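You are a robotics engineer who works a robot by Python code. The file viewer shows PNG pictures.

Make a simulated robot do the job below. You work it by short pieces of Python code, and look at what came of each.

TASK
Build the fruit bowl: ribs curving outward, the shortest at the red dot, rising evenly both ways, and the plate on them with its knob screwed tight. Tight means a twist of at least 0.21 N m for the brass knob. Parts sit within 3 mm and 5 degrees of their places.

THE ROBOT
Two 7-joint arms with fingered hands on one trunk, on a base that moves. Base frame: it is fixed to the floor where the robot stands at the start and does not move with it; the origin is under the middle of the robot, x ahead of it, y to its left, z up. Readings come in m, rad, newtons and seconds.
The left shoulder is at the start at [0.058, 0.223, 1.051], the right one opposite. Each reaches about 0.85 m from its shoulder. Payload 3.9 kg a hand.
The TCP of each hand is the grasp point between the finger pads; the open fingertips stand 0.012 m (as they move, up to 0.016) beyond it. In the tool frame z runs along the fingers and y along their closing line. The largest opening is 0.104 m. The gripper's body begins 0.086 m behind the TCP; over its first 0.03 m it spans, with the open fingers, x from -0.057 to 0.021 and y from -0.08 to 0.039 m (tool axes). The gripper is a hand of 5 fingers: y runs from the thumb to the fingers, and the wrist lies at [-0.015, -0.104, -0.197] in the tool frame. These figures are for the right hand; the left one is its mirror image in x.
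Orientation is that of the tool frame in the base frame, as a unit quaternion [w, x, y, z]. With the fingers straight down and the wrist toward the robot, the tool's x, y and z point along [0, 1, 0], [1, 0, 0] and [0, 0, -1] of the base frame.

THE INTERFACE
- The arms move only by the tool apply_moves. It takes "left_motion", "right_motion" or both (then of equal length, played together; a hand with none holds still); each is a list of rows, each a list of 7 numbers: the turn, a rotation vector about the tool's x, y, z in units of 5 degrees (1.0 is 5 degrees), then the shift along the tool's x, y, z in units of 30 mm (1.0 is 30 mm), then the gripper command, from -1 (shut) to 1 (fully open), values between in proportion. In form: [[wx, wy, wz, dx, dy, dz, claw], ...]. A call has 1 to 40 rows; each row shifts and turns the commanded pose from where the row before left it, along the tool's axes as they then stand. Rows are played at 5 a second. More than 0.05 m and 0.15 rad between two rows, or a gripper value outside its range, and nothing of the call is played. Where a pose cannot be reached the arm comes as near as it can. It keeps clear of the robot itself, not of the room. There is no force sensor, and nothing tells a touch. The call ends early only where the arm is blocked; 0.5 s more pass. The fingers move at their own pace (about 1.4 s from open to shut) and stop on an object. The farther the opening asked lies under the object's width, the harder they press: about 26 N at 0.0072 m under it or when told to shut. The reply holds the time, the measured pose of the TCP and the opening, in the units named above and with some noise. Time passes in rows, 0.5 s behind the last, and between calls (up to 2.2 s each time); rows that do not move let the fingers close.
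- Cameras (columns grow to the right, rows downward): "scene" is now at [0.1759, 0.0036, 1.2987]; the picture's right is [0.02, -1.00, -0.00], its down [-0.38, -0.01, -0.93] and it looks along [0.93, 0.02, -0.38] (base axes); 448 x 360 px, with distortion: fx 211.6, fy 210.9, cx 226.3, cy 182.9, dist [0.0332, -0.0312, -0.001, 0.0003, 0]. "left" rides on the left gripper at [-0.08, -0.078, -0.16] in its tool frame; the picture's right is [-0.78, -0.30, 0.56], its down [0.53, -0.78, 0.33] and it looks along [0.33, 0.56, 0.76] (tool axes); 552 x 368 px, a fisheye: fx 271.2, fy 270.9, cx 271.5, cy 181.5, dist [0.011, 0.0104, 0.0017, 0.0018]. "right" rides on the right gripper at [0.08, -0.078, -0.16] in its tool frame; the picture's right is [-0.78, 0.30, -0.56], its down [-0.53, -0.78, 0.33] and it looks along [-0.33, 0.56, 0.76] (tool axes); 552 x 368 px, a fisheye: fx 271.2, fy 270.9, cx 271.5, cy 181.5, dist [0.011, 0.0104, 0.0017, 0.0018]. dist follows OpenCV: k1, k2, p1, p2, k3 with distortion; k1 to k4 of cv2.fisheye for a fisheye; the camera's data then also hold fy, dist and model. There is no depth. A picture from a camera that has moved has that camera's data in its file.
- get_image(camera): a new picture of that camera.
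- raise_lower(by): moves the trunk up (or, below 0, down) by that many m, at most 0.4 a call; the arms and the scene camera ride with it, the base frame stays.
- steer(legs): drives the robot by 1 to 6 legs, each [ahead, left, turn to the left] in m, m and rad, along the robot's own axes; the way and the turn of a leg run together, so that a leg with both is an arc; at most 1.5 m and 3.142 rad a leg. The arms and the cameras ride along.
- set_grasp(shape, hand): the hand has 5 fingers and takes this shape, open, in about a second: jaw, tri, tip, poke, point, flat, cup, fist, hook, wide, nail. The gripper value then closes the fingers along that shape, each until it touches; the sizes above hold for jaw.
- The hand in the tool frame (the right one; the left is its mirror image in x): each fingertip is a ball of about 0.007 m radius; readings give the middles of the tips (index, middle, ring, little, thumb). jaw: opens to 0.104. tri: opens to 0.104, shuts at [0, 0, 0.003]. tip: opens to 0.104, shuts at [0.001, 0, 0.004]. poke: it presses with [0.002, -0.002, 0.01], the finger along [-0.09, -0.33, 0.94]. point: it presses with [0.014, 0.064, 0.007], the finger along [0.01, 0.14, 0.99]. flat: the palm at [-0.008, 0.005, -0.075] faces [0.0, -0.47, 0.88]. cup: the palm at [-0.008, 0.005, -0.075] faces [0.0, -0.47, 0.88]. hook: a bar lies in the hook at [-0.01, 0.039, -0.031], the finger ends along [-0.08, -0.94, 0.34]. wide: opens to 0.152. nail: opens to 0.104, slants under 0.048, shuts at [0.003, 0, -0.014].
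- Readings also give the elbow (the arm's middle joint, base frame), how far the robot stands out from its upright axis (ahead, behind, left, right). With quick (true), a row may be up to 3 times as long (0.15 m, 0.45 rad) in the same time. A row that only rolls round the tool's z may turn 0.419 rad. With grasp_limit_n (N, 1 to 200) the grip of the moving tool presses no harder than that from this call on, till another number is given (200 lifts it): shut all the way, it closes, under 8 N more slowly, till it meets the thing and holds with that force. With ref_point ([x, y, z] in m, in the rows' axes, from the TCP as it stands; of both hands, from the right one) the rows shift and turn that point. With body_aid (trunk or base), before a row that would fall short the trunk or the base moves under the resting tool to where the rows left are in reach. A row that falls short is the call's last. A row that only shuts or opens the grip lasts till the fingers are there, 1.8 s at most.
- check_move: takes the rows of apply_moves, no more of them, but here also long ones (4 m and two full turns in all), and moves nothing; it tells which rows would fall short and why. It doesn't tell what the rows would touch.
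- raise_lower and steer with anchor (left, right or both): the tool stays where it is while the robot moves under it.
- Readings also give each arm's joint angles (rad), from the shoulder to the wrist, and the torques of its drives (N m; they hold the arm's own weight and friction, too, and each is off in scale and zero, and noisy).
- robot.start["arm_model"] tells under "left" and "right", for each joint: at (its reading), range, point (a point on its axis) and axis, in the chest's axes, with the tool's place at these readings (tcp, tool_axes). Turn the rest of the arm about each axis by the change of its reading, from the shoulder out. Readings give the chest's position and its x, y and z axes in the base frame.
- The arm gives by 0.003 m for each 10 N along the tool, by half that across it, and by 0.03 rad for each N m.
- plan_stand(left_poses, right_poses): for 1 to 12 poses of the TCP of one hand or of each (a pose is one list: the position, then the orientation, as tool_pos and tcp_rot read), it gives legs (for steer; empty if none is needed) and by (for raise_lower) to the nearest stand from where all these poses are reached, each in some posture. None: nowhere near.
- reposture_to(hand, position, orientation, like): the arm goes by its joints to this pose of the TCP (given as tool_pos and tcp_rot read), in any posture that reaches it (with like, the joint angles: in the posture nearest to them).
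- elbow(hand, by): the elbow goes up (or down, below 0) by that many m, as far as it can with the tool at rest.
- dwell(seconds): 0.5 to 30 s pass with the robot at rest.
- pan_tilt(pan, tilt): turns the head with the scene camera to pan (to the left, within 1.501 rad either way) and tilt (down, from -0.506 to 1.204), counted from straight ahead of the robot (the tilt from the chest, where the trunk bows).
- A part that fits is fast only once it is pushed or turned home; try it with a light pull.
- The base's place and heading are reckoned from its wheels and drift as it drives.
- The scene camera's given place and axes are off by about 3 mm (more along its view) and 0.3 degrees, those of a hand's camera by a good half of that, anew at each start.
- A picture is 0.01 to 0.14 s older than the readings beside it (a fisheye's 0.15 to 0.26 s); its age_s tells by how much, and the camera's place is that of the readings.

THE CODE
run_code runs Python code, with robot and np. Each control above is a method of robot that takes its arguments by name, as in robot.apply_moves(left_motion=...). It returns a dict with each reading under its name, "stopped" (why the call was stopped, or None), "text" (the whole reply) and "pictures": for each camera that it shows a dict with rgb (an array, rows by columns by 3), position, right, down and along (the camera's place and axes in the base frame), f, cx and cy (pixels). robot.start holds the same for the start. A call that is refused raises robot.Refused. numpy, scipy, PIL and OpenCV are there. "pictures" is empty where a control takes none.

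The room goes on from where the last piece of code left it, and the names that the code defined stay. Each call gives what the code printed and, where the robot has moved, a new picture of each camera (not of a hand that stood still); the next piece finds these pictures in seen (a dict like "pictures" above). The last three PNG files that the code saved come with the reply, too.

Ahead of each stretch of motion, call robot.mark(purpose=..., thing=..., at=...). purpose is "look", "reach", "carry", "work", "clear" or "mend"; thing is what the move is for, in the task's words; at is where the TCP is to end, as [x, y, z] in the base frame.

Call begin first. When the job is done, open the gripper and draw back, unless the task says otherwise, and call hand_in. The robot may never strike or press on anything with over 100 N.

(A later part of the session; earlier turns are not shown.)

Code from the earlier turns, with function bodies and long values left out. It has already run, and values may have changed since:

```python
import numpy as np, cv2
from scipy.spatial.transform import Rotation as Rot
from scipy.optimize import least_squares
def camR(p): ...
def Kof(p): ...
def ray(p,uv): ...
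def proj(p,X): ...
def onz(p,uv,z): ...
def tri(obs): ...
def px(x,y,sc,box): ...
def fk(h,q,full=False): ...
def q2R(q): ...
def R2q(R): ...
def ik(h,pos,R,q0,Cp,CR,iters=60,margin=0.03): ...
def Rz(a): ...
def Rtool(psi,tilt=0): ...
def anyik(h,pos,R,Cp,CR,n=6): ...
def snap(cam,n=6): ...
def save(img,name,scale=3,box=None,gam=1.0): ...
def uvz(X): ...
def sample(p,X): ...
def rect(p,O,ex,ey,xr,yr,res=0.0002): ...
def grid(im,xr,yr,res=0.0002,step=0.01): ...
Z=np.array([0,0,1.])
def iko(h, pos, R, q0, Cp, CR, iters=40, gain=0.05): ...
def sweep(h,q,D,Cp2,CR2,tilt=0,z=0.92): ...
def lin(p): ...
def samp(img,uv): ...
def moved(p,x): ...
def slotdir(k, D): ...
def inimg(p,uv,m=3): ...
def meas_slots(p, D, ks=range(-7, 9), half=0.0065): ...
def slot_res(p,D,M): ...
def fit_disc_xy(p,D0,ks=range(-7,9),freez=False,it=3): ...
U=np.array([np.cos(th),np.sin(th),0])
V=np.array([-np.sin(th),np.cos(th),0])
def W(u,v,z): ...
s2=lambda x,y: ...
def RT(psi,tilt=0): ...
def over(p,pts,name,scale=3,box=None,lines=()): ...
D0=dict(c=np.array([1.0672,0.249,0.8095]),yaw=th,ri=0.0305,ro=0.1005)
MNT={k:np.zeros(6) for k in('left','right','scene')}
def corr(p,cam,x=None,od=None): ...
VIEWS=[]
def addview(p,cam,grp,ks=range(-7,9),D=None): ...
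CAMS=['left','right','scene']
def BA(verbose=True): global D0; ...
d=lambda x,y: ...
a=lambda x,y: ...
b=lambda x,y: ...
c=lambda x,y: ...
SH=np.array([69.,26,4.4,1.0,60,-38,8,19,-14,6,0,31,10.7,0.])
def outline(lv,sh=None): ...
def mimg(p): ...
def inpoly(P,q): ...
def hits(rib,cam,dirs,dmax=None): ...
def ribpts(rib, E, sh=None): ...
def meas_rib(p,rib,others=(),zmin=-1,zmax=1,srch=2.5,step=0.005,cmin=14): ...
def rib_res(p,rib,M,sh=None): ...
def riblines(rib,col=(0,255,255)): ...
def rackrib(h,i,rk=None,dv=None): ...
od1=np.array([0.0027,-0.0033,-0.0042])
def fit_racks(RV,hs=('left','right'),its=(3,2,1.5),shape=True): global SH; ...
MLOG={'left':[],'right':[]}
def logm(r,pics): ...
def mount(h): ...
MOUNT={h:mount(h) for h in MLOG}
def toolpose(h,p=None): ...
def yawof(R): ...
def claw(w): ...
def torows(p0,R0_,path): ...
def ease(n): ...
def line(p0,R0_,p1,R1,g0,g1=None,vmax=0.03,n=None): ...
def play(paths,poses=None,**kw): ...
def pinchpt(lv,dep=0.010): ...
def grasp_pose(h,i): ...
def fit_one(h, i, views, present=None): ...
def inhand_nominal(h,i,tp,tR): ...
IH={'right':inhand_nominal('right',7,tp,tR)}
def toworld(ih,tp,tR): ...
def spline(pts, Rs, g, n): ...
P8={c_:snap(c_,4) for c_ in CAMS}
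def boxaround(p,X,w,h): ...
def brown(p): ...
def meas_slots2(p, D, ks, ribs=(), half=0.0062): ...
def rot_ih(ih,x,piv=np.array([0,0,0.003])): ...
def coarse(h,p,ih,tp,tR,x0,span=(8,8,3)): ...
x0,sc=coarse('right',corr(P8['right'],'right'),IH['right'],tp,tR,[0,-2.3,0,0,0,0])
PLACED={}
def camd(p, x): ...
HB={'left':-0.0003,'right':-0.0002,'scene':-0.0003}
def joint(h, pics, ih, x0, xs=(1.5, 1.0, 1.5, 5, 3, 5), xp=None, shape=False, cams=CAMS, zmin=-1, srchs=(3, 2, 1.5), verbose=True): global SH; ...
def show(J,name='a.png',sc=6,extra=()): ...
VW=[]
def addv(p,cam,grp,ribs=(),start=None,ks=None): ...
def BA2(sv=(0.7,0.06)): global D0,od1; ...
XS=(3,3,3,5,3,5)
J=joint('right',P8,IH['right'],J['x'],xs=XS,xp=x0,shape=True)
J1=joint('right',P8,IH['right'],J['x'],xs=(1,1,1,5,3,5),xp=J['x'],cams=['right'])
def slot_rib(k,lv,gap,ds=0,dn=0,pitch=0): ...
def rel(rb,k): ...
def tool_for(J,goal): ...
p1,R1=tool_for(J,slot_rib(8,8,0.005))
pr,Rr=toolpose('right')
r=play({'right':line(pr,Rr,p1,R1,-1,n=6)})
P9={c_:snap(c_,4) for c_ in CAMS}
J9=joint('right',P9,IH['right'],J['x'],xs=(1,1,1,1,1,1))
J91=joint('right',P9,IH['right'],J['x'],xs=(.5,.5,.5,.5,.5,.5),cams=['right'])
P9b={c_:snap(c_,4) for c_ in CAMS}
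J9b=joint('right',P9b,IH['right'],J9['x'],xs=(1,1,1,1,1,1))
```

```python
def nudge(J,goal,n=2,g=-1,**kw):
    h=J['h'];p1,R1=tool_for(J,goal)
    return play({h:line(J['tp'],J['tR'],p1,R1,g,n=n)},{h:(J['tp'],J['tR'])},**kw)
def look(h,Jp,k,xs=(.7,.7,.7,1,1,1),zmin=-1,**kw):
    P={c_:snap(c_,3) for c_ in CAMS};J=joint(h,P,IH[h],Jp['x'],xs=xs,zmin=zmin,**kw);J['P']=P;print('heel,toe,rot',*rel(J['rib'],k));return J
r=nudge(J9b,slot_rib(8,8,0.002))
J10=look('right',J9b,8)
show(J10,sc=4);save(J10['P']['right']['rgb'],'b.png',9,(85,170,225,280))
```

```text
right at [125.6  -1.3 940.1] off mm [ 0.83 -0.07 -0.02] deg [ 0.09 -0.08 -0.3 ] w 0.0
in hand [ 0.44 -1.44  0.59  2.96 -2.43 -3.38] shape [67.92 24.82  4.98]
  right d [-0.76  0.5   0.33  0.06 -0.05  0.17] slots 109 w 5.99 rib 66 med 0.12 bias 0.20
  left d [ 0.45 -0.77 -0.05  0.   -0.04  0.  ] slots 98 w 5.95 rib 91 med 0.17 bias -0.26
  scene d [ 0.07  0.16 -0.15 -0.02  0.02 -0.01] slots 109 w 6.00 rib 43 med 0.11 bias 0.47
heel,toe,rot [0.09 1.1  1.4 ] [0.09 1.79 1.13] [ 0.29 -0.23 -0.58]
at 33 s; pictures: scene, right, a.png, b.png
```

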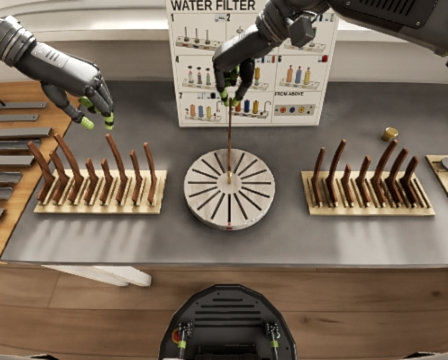

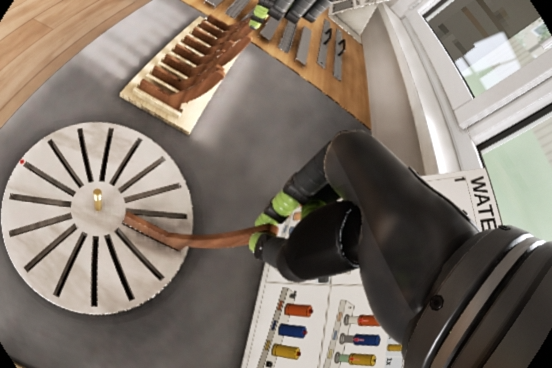

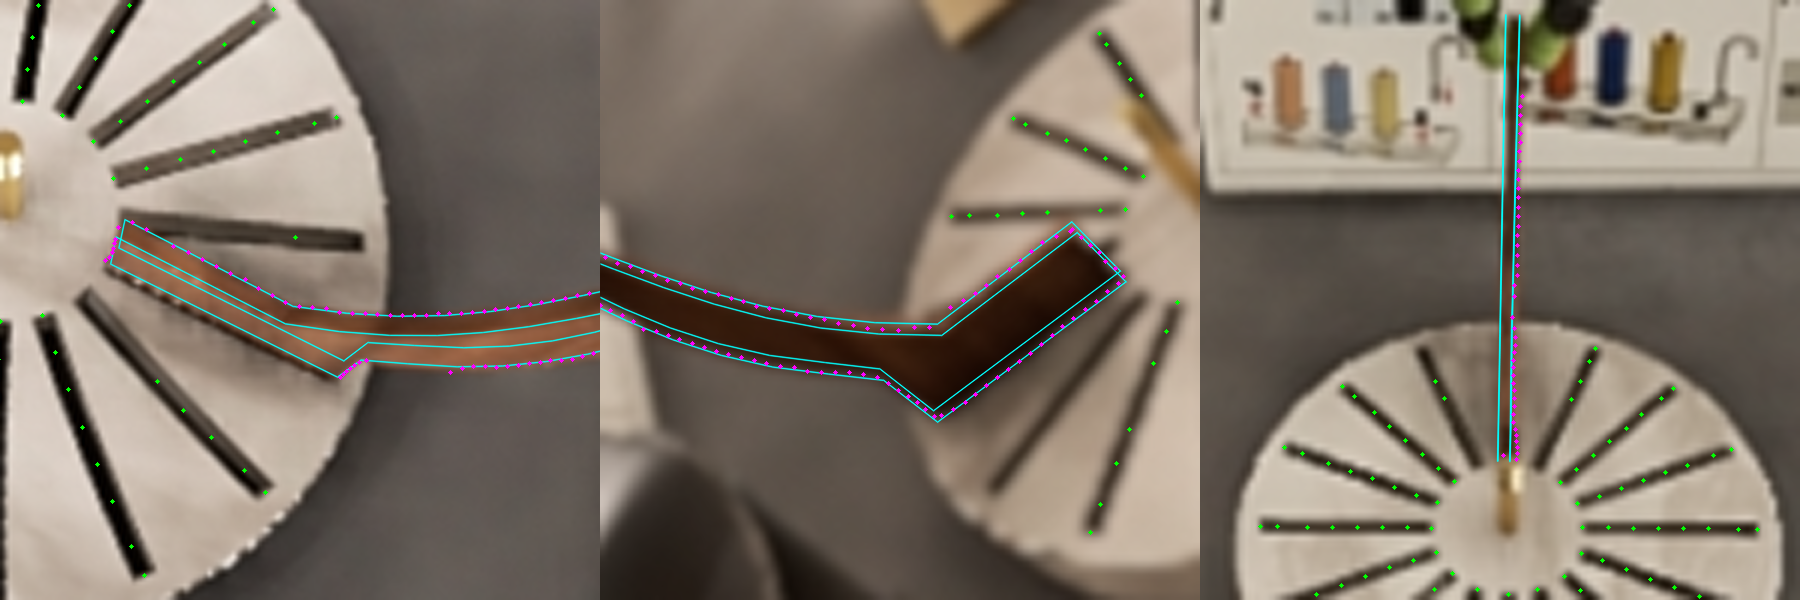

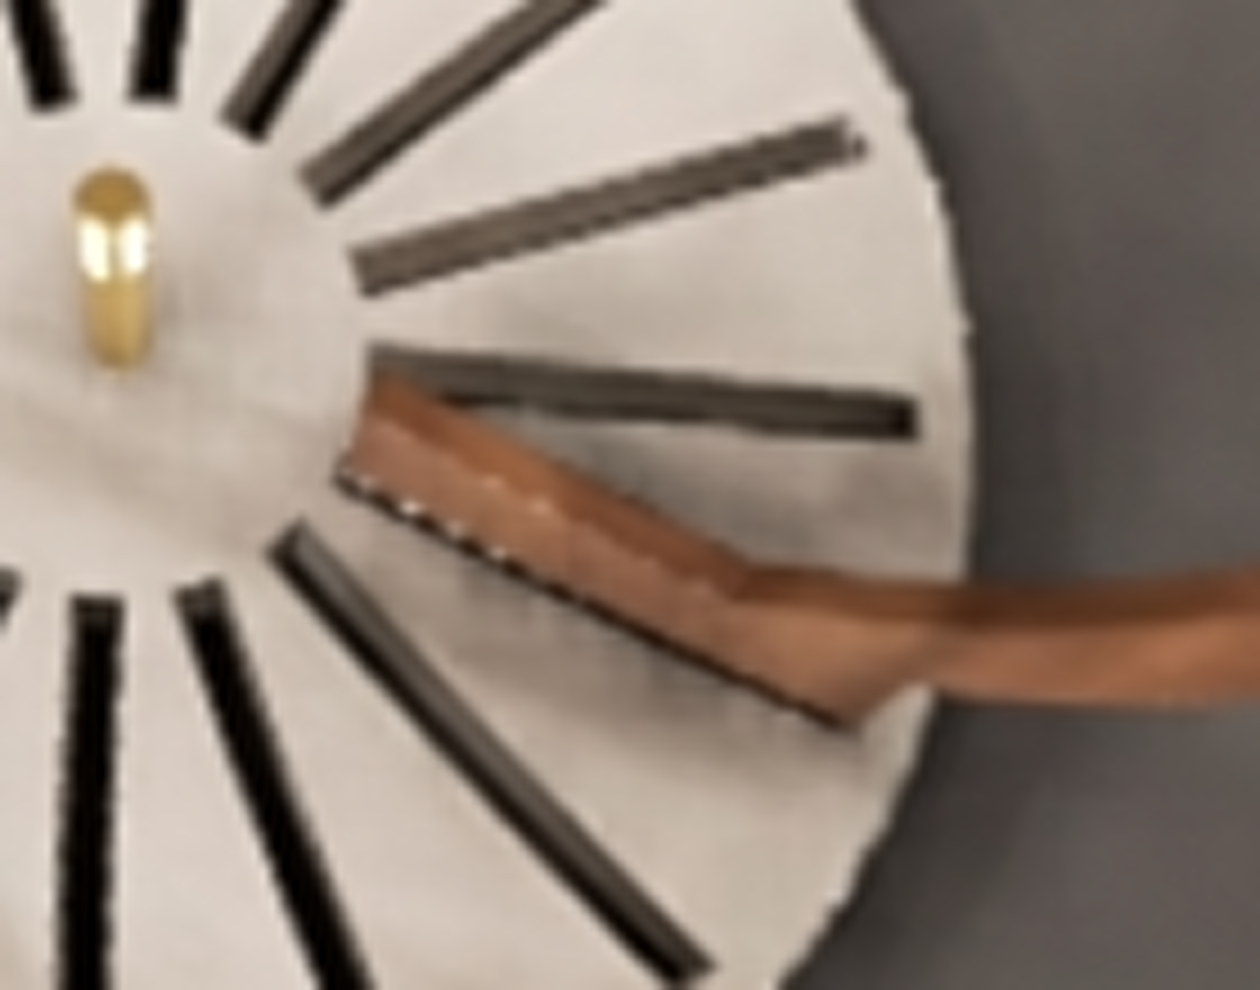

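```python
print(r['clock'],r['right_joint angles'])
r=robot.dwell(seconds=0.5);print(r['clock'],r['right_joint angles'])
J11=look('right',J10,8)
print(uvz(J11['tp'])-uvz(J10['tp']),np.degrees(Rot.from_matrix(J11['tR']@J10['tR'].T).as_rotvec()))
```

```text
33.5 [2.016, 0.438, -1.763, 1.354, 2.309, -1.014, -0.726]
34.0 [2.016, 0.438, -1.763, 1.354, 2.309, -1.014, -0.726]
in hand [ 0.44 -1.56  0.85  2.81 -2.36 -4.17] shape [67.92 24.82  4.98]
  right d [-0.73  0.2  -0.96  0.07 -0.06  0.09] slots 110 w 5.98 rib 82 med 0.34 bias 0.48
  left d [ 0.31 -0.89 -0.14  0.01 -0.01 -0.01] slots 98 w 5.97 rib 90 med 0.13 bias -0.31
  scene d [ 0.1  -0.   -0.14 -0.11  0.04 -0.06] slots 109 w 6.00 rib 89 med 0.21 bias 0.24
heel,toe,rot [ 0.14  0.58 -0.13] [ 0.14  0.4  -0.37] [ 0.48 -0.2   0.15]
[0.0001 0.     0.    ] [-0.0026 -0.0095  0.0169]
at 34 s; pictures: scene
```

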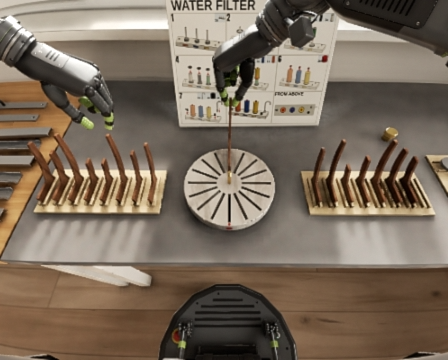

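```python
P=J11['P'];J11=joint('right',P,IH['right'],J9b['x'],xs=(.7,.7,.7,1,1,1),zmin=-0.018);J11['P']=P;print(rel(J11['rib'],8))
show(J11,sc=4);save(P['right']['rgb'],'b.png',9,(85,170,225,280));save(P['left']['rgb'],'c.png',12,boxaround(J11['cams']['left'],J11['rib']['p'],100,80))
```

```text
in hand [ 0.34 -1.44  0.29  3.04 -2.37 -3.3 ] shape [67.92 24.82  4.98]
  right d [-0.73  0.18 -0.93 -0.01 -0.04  0.1 ] slots 110 w 5.99 rib 62 med 0.12 bias 0.20
  left d [ 0.31 -0.78 -0.03  0.01 -0.01 -0.01] slots 98 w 5.96 rib 69 med 0.16 bias -0.30
  scene d [ 0.09  0.08 -0.11 -0.01  0.01 -0.02] slots 109 w 6.00 rib 40 med 0.07 bias 0.36
(array([0.22, 0.54, 0.48]), array([0.22, 1.38, 0.27]), array([ 0.14, -0.18, -0.71]))
at 34 s; pictures: a.png, b.png, c.png
```

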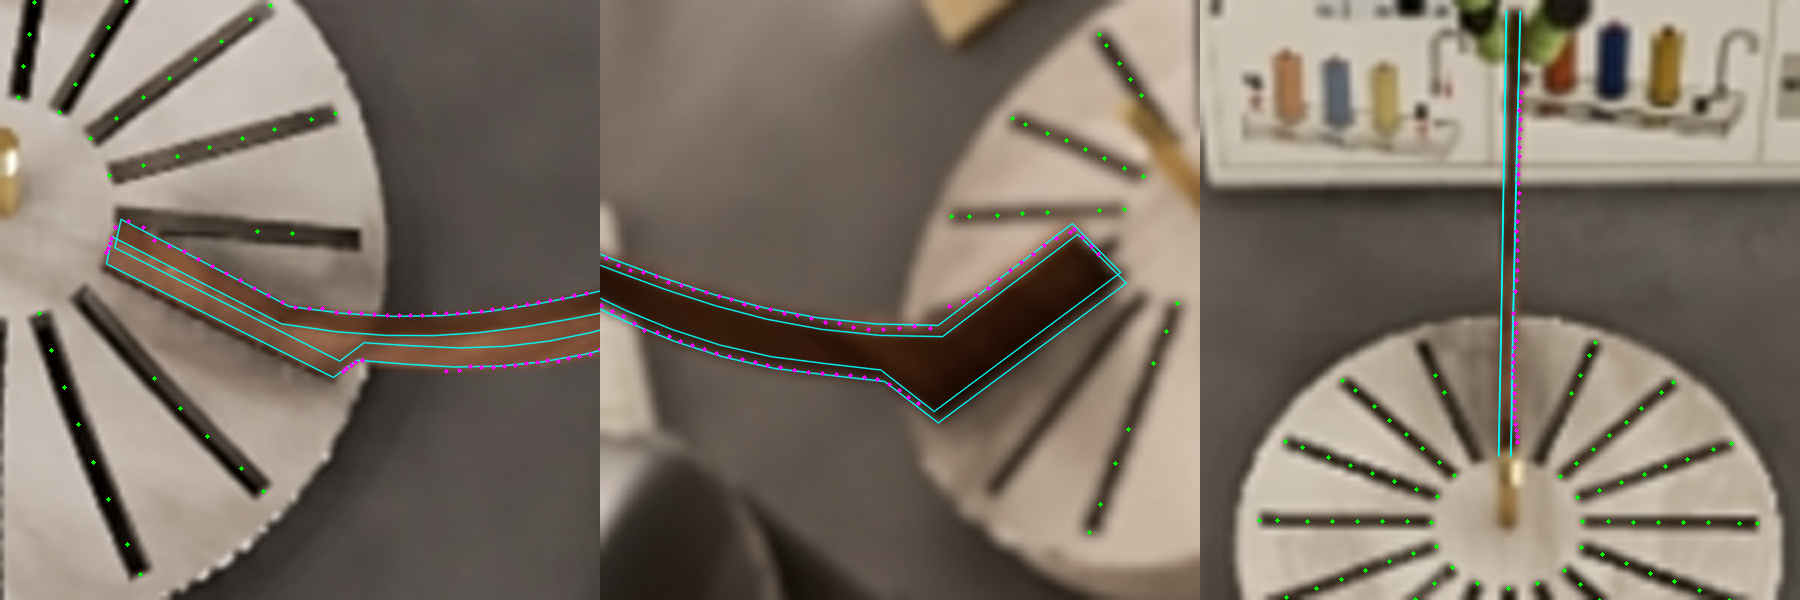

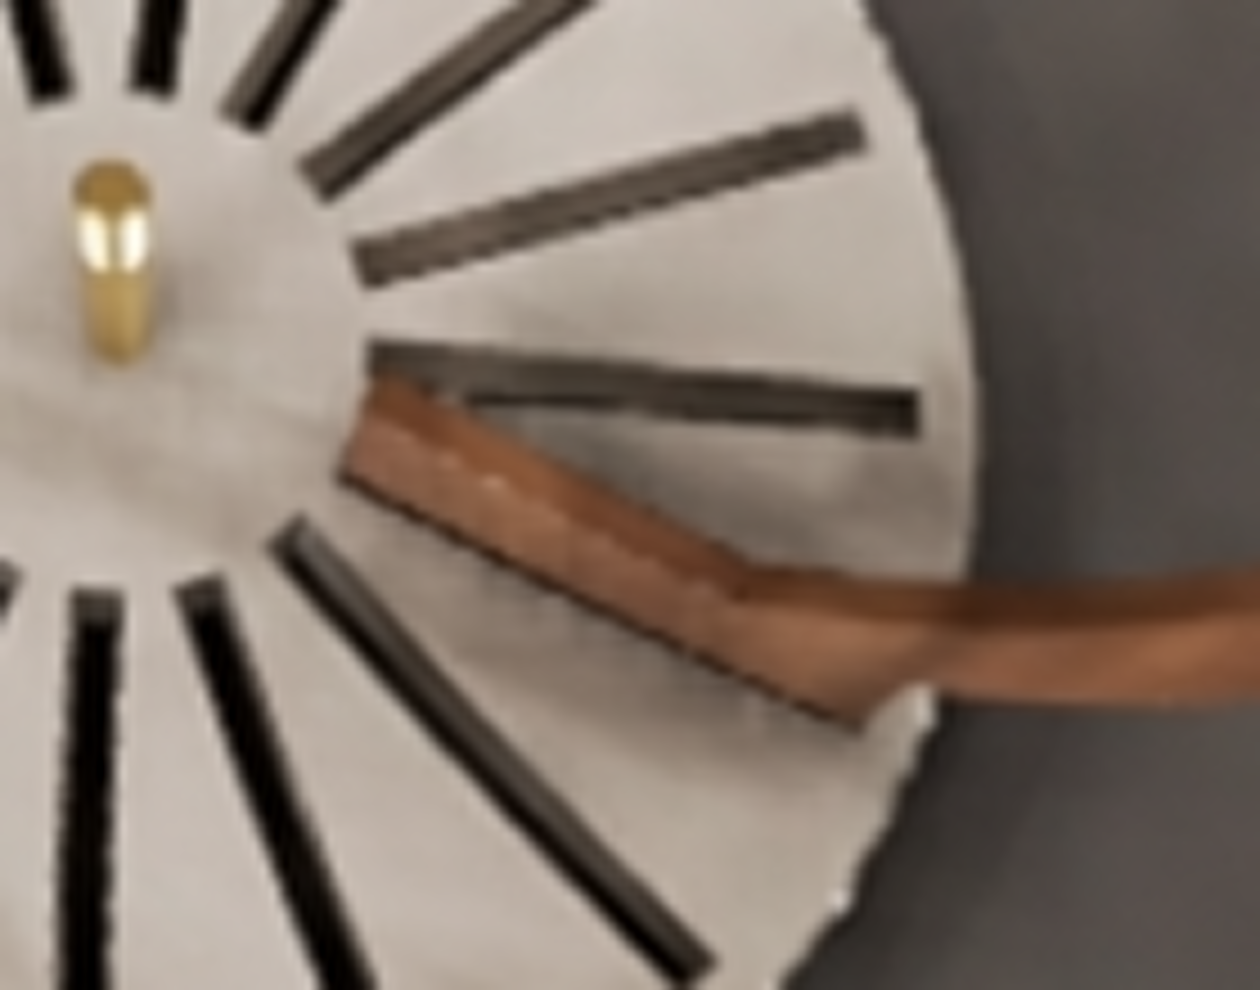

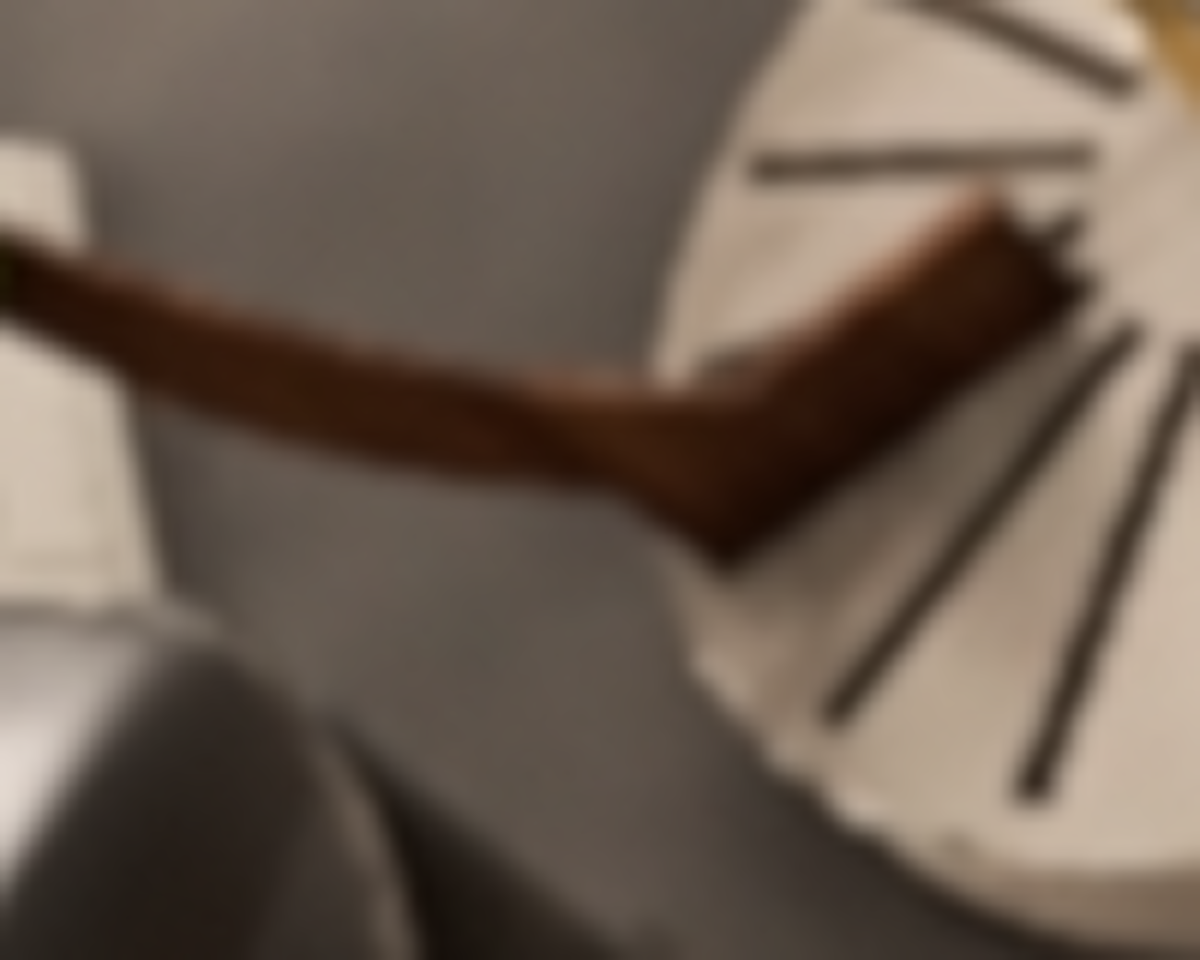

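```python
def nudge(J,goal,n=2,g=-1,settle=2,**kw):
    h=J['h'];p1,R1=tool_for(J,goal)
    return play({h:line(J['tp'],J['tR'],p1,R1,g,n=n)+[(p1,R1,g)]*settle},{h:(J['tp'],J['tR'])},**kw)
r=nudge(J11,slot_rib(8,8,0.0008,dn=0.0001),n=1)
J12=look('right',J11,8,zmin=-0.018)
save(J12['P']['right']['rgb'],'b.png',9,(85,170,225,280))
```

```text
right at [125.5  -0.4 940.4] off mm [-0.35  0.55  0.07] deg [ 0.11 -0.13  0.09] w 0.0
in hand [ 0.51 -1.65 -0.06  2.79 -2.46 -3.78] shape [67.92 24.82  4.98]
  right d [-0.42  0.48 -0.6   0.11  0.   -0.09] slots 110 w 6.09 rib 61 med 0.10 bias 0.24
  left d [ 0.37 -1.02 -0.29 -0.   -0.06 -0.02] slots 99 w 5.98 rib 70 med 0.18 bias -0.34
  scene d [ 0.06  0.22 -0.12 -0.07  0.04  0.03] slots 111 w 6.02 rib 70 med 0.17 bias 0.26
heel,toe,rot [0.34 0.94 1.29] [0.35 0.49 1.08] [ 0.48 -0.18  0.38]
at 35 s; pictures: scene, b.png
```

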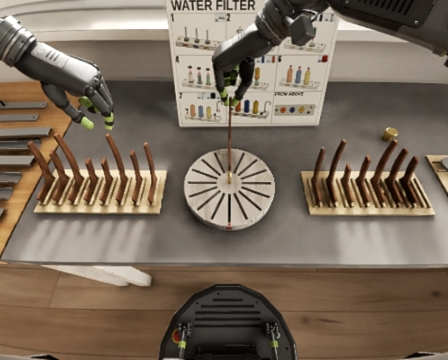

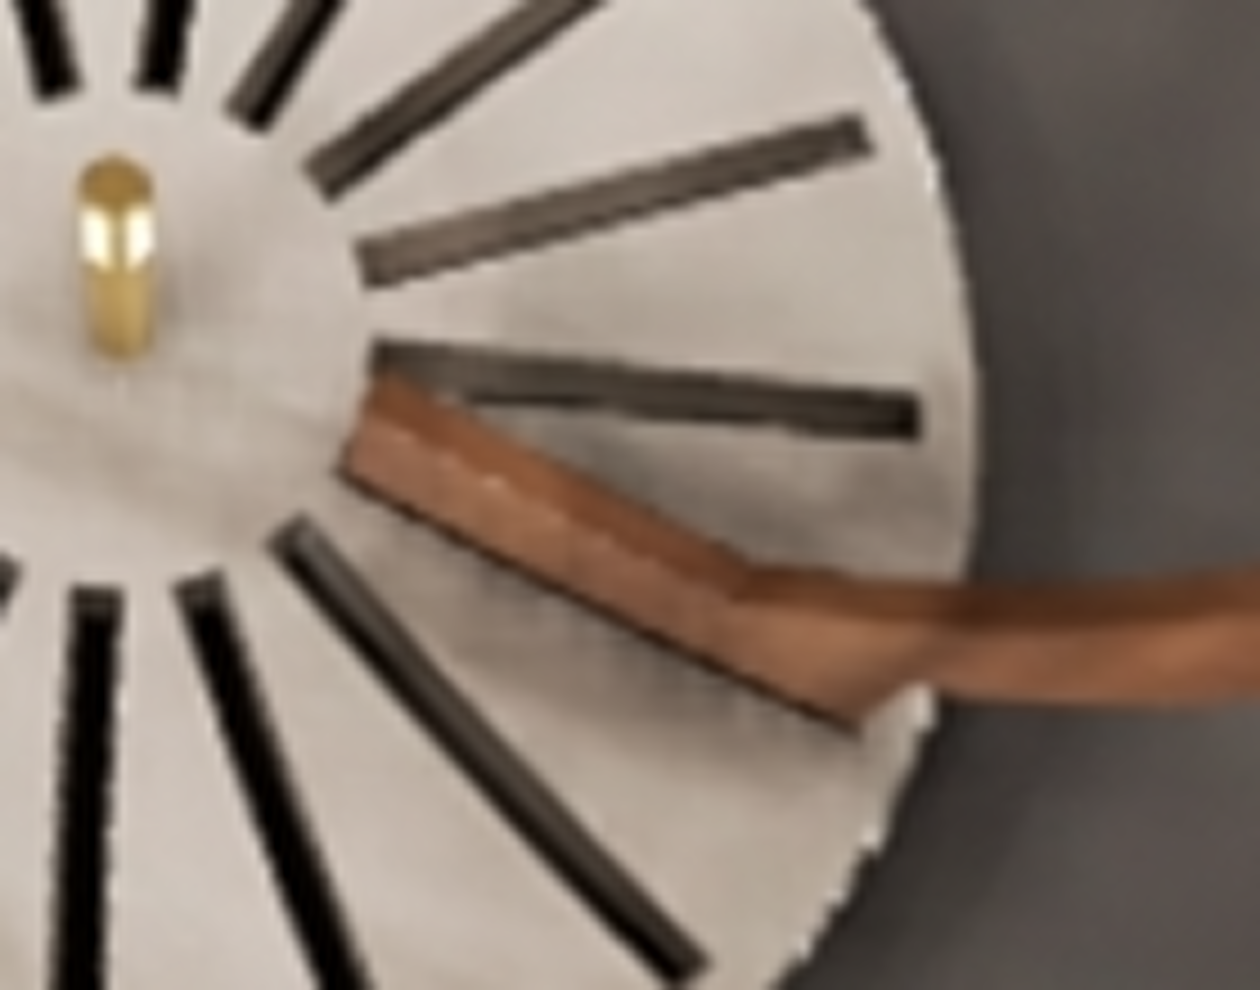

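```python
def through(J,goals,ns,g=-1,settle=2,**kw):
    h=J['h'];p0,R0_=J['tp'],J['tR'];pa=[]
    for goal,n in zip(goals,ns):
        p1,R1=tool_for(J,goal);pa+=[(p0+(p1-p0)*s,Rot.from_rotvec(Rot.from_matrix(R1@R0_.T).as_rotvec()*s).as_matrix()@R0_,g) for s in np.arange(1,n+1)/n];p0,R0_=p1,R1
    return play({h:pa+[pa[-1]]*settle},{h:(J['tp'],J['tR'])},**kw)
J12f=joint('right',J12['P'],IH['right'],[0.45,-1.3,0.55,3.0,-2.3,-3.52],xs=(.1,.1,.1,.05,.05,.05),zmin=-0.018);print(rel(J12f['rib'],8))
robot.mark(purpose="work",thing="tallest rib into its slot",at=(J12['tp']-0.016*Z).tolist())
g0=slot_rib(8,8,0.001);g0['R']=g0['R']
r=through(J12f,[slot_rib(8,8,0.001,dn=0.0001),slot_rib(8,8,-0.003,dn=0.0001)],[1,3])
J13=look('right',J12f,8,zmin=-0.016)
save(J13['P']['right']['rgb'],'b.png',9,(85,170,225,280));print(r['right_joint torques'])
```

```text
in hand [ 0.37 -1.38  0.54  3.02 -2.33 -3.53] shape [67.92 24.82  4.98]
  right d [-0.38  0.42 -0.38  0.12 -0.04 -0.1 ] slots 110 w 6.10 rib 61 med 0.10 bias 0.23
  left d [ 0.37 -0.99 -0.29 -0.01 -0.03 -0.02] slots 99 w 5.98 rib 70 med 0.19 bias -0.32
  scene d [ 0.06  0.23 -0.12 -0.08  0.04  0.04] slots 112 w 6.03 rib 70 med 0.21 bias 0.29
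(array([0.2 , 0.76, 1.06]), array([0.2 , 0.61, 0.98]), array([ 0.27, -0.07,  0.13]))
right at [127.    0.1 936.2] off mm [ 1.55  0.7  -0.12] deg [ 0.33 -0.05  0.12] w 0.0
in hand [ 0.39 -1.46  0.18  3.01 -2.39 -3.68] shape [67.92 24.82  4.98]
  right d [-1.14 -0.33 -0.4   0.01  0.02  0.05] slots 110 w 6.05 rib 62 med 0.12 bias 0.21
  left d [ 0.34 -0.73 -0.    0.02 -0.03 -0.  ] slots 100 w 5.92 rib 68 med 0.10 bias -0.33
  scene d [ 0.02  0.16 -0.11 -0.04  0.02  0.01] slots 109 w 6.01 rib 69 med 0.19 bias 0.27
heel,toe,rot [ 1.03  0.86 -2.92] [ 1.03  0.37 -3.01] [ 0.23 -0.08  0.42]
[15.69, 0.76, 6.73, -1.15, 0.23, 0.34, -0.03]
at 36 s; pictures: scene, right, b.png
```

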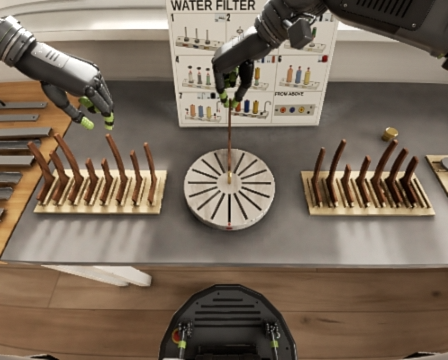

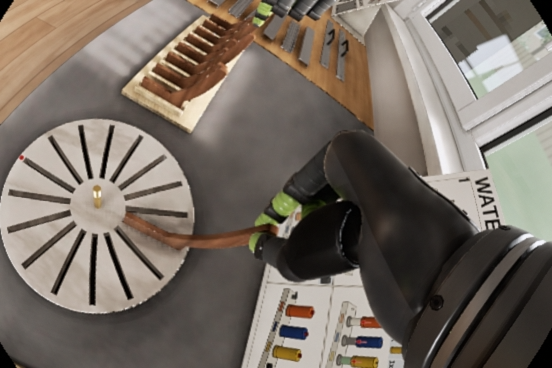

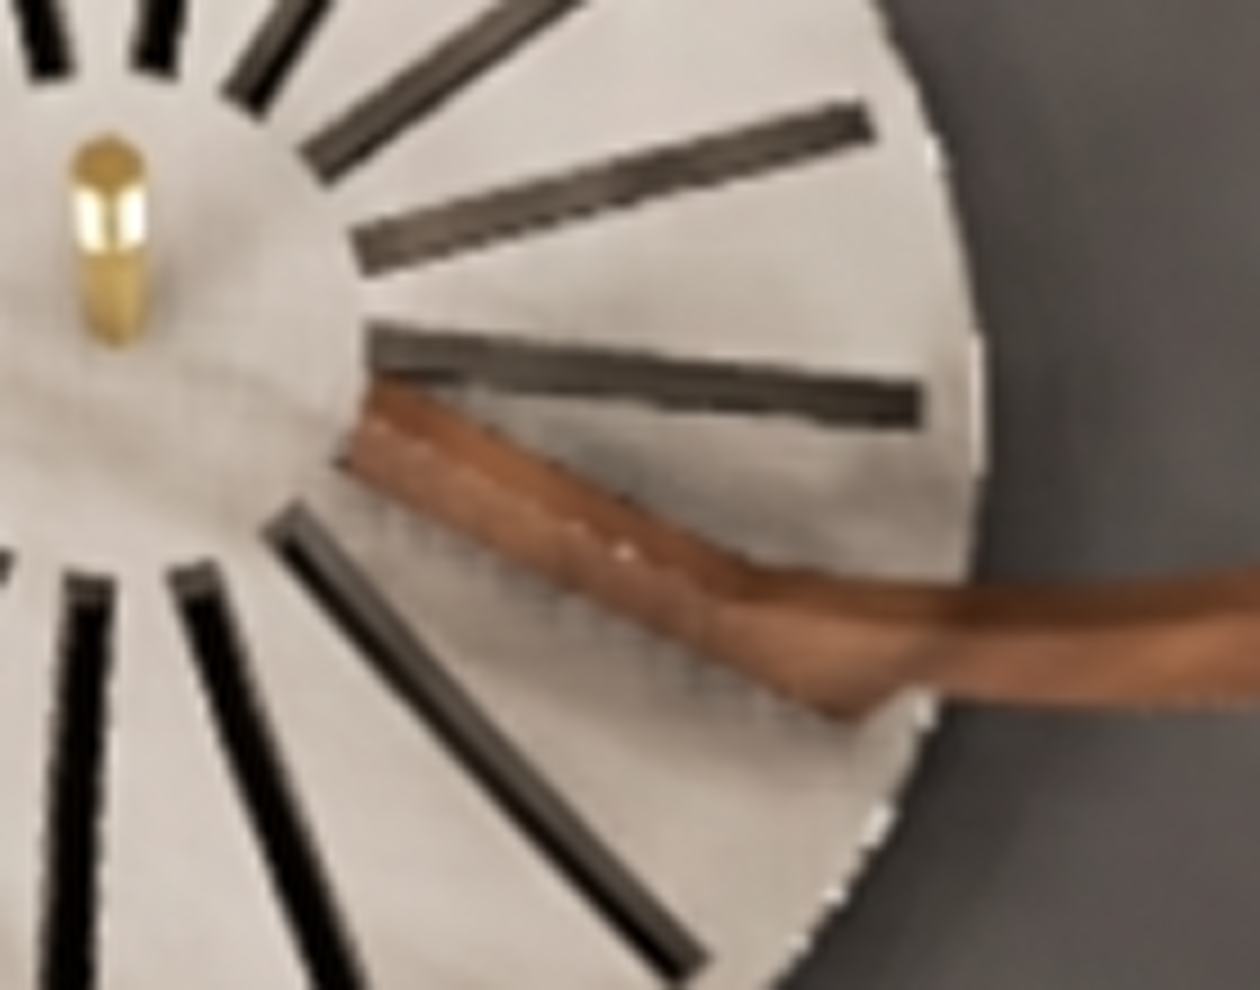

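```python
r=through(J13,[slot_rib(8,8,-0.013,dn=0.0003,ds=0.0003)],[4])
J14=look('right',J13,8,zmin=-0.008,xs=(1.5,.7,1.5,1.5,2,1.5))
save(J14['P']['right']['rgb'],'b.png',9,(85,170,225,280));print(r['right_joint torques'])
```

```text
right at [127.1  -2.5 926.7] off mm [ 0.69 -2.4   0.63] deg [-0.44  0.04 -0.12] w 0.0
in hand [ 0.43 -1.56 -0.07  2.29 -2.17 -3.24] shape [67.92 24.82  4.98]
  right d [-0.56  0.9  -1.24  0.   -0.01  0.11] slots 108 w 5.97 rib 58 med 0.14 bias 0.24
  left d [ 0.47 -0.82 -0.2   0.03 -0.04 -0.  ] slots 104 w 5.99 rib 64 med 0.09 bias -0.32
  scene d [ 0.03  0.15 -0.12 -0.02  0.02  0.01] slots 111 w 6.03 rib 66 med 0.20 bias 0.30
heel,toe,rot [  1.02   0.01 -12.76] [  1.03   0.63 -12.52] [ 0.28  0.2  -0.52]
[15.91, -0.14, 6.5, -1.08, 0.21, 0.36, -0.03]
at 37 s; pictures: scene, right, b.png
```

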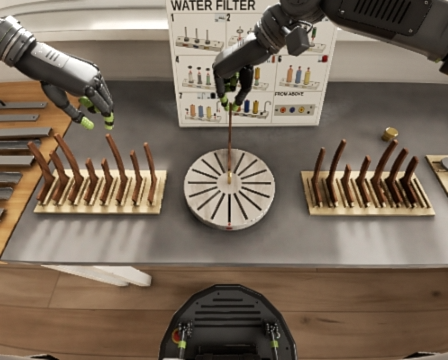

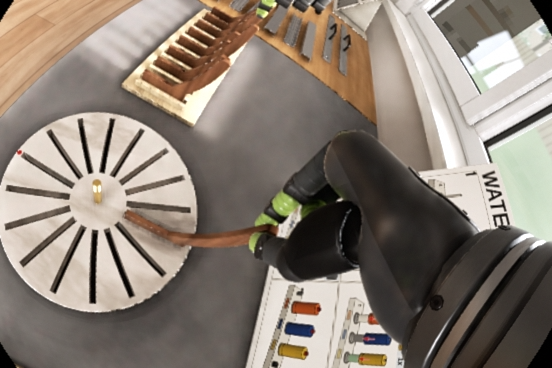

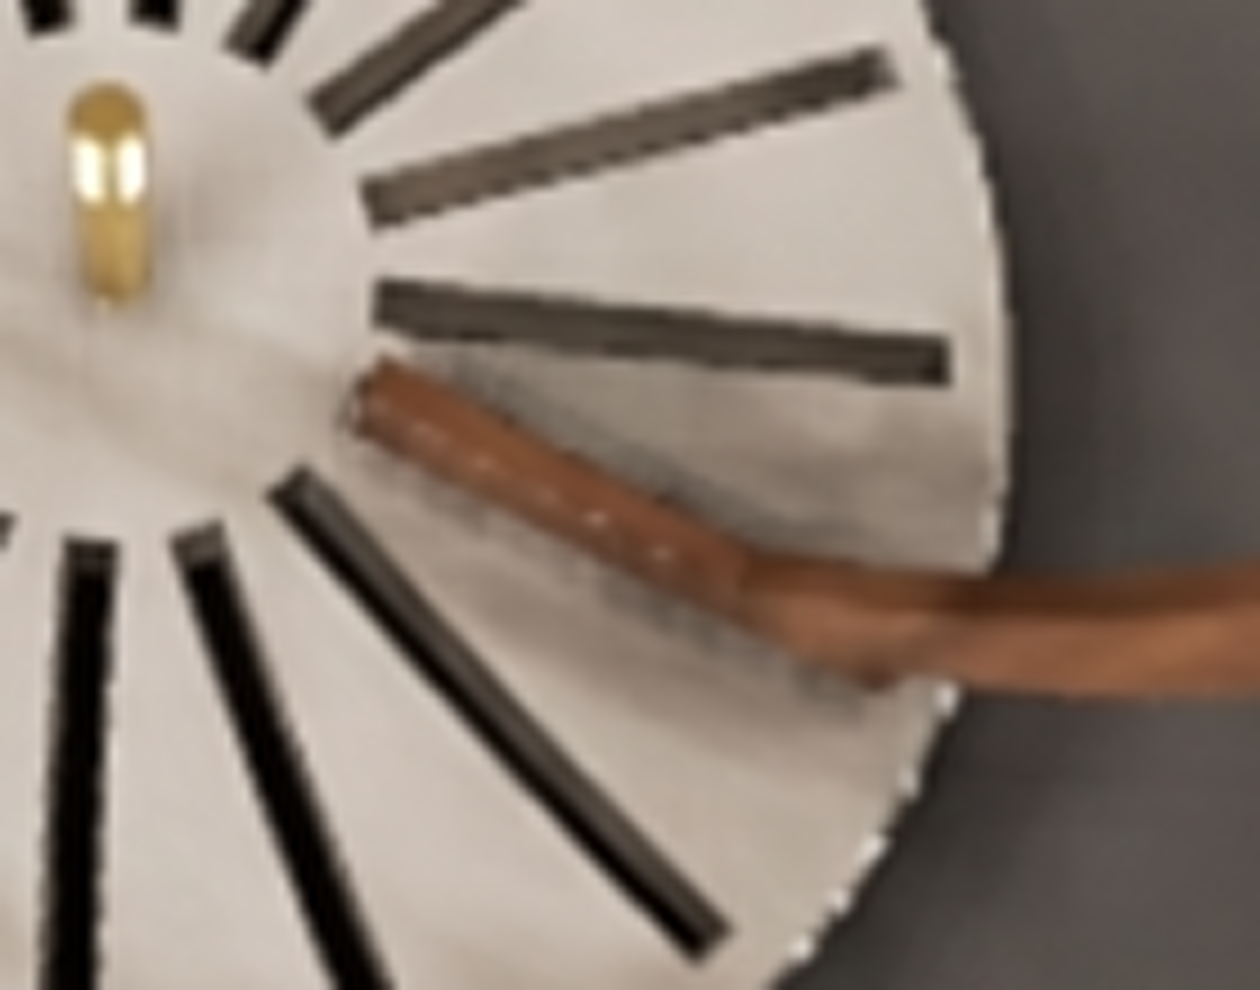

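```python
r=through(J14,[slot_rib(8,8,-0.019,dn=0.0003,ds=0.0005)],[3])
J15=look('right',J14,8,zmin=-0.003,xs=(1.5,.7,1.5,1.5,2,1.5))
save(J15['P']['right']['rgb'],'b.png',9,(85,170,225,280));print(r['right_joint torques']);show(J15,sc=4)
```

```text
right at [124.2  -0.1 921.4] off mm [-1.95  1.25  0.89] deg [ 0.46  0.13 -0.08] w 0.0
in hand [ 0.34 -1.41 -0.88  3.09 -2.42 -3.04] shape [67.92 24.82  4.98]
  right d [-0.24 -0.27 -0.88 -0.12 -0.02  0.12] slots 112 w 6.02 rib 55 med 0.14 bias 0.18
  left d [ 0.11 -1.17  0.11  0.   -0.02 -0.04] slots 105 w 5.98 rib 62 med 0.11 bias -0.27
  scene d [-0.03  0.15  0.02  0.01 -0.01  0.01] slots 113 w 5.96 rib 38 med 0.10 bias 0.40
heel,toe,rot [ -0.81  -0.18 -16.93] [ -0.81   0.11 -17.08] [-0.48 -0.12 -0.25]
[13.95, -0.89, 5.71, -1.49, 0.15, -0.05, -0.1]
at 38 s; pictures: scene, right, b.png, a.png
```

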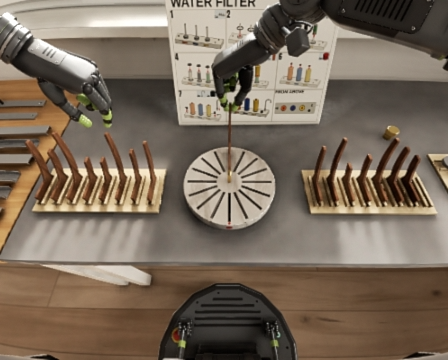

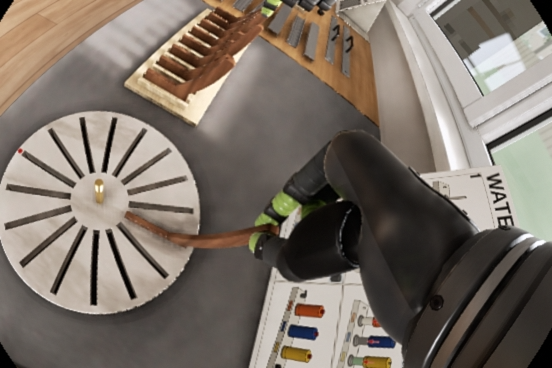

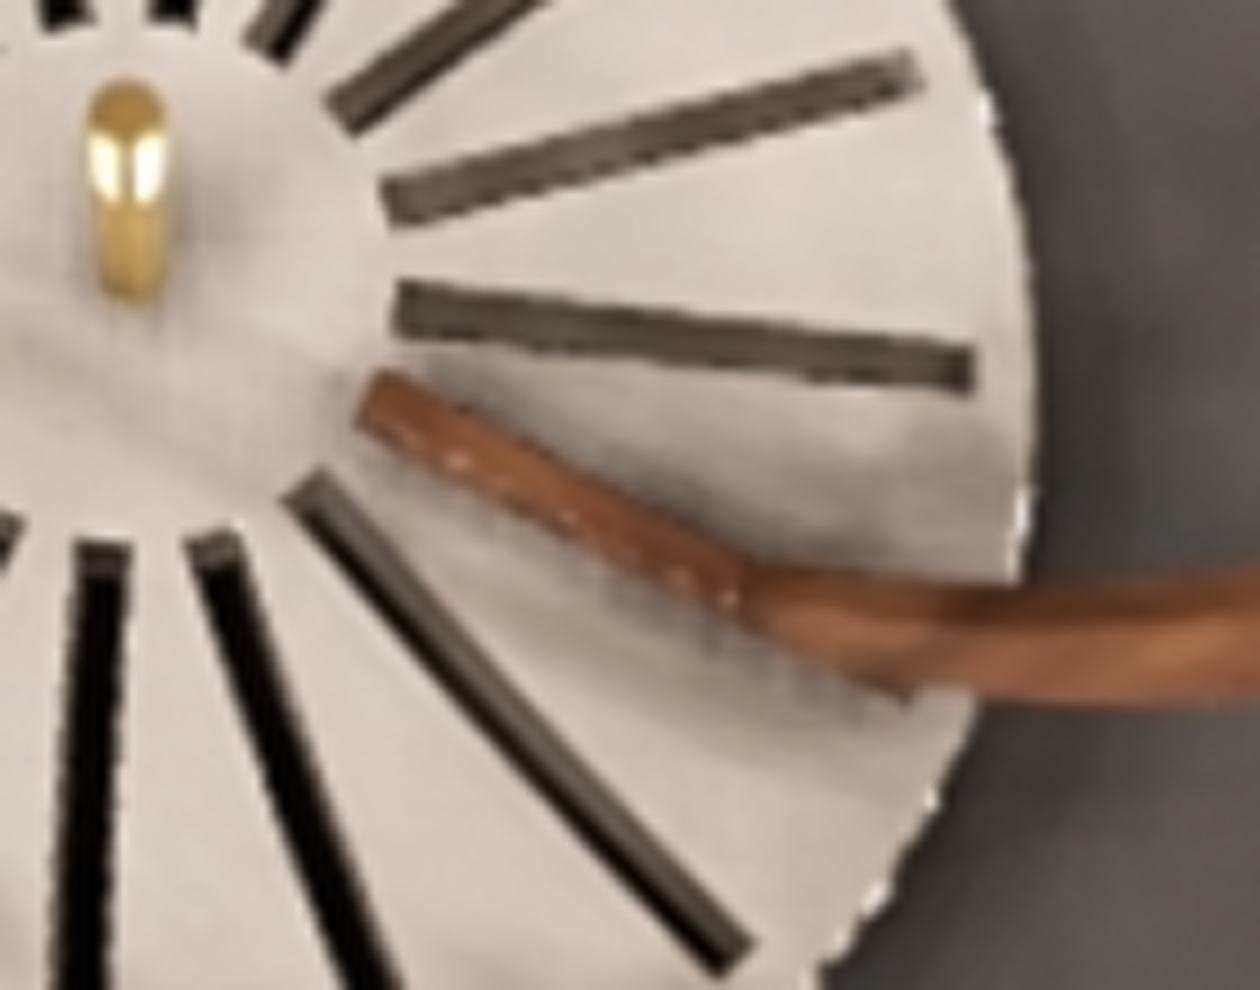

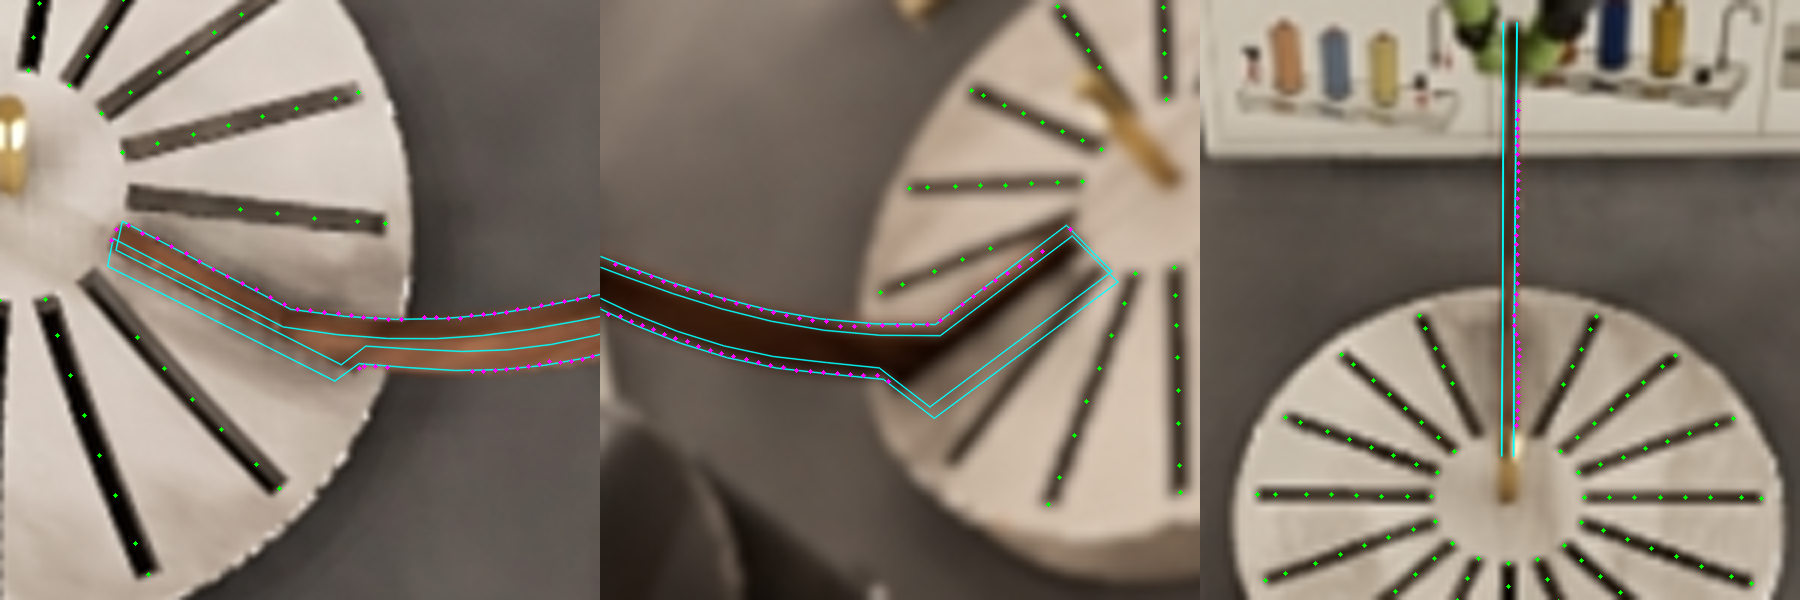

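```python
def shift(h,d,n=2,g=-1,settle=2,**kw):
    p0,R0_=toolpose(h);pa=[(p0+np.array(d)*s,R0_,g) for s in np.arange(1,n+1)/n]
    return play({h:pa+[pa[-1]]*settle},{h:(p0,R0_)},**kw)
r=shift('right',-0.003*Z,2)
J16=look('right',J15,8,zmin=-0.003,xs=(1.5,.7,2,1.5,2,1.5));print(r['right_joint torques'])
save(J16['P']['right']['rgb'],'b.png',7,(100,150,330,300))
```

```text
right at [126.6   0.6 920.3] off mm [2.36 0.71 1.92] deg [ 0.06 -0.1  -0.06] w 0.0
in hand [ 0.09 -1.15 -1.39  3.39 -1.8  -3.49] shape [67.92 24.82  4.98]
  right d [-1.7  -0.35 -0.56 -0.04  0.03  0.08] slots 114 w 6.02 rib 56 med 0.11 bias 0.19
  left d [ 0.27 -0.88  0.09  0.02 -0.02 -0.01] slots 105 w 6.01 rib 62 med 0.13 bias -0.28
  scene d [-0.06  0.13 -0.07 -0.01 -0.    0.  ] slots 116 w 6.00 rib 38 med 0.13 bias 0.37
heel,toe,rot [ -0.79  -0.04 -17.04] [ -0.79  -0.17 -16.49] [-0.61  0.47  0.12]
[12.38, -1.39, 4.15, -0.53, -0.07, -0.29, -0.08]
at 39 s; pictures: scene, b.png
```

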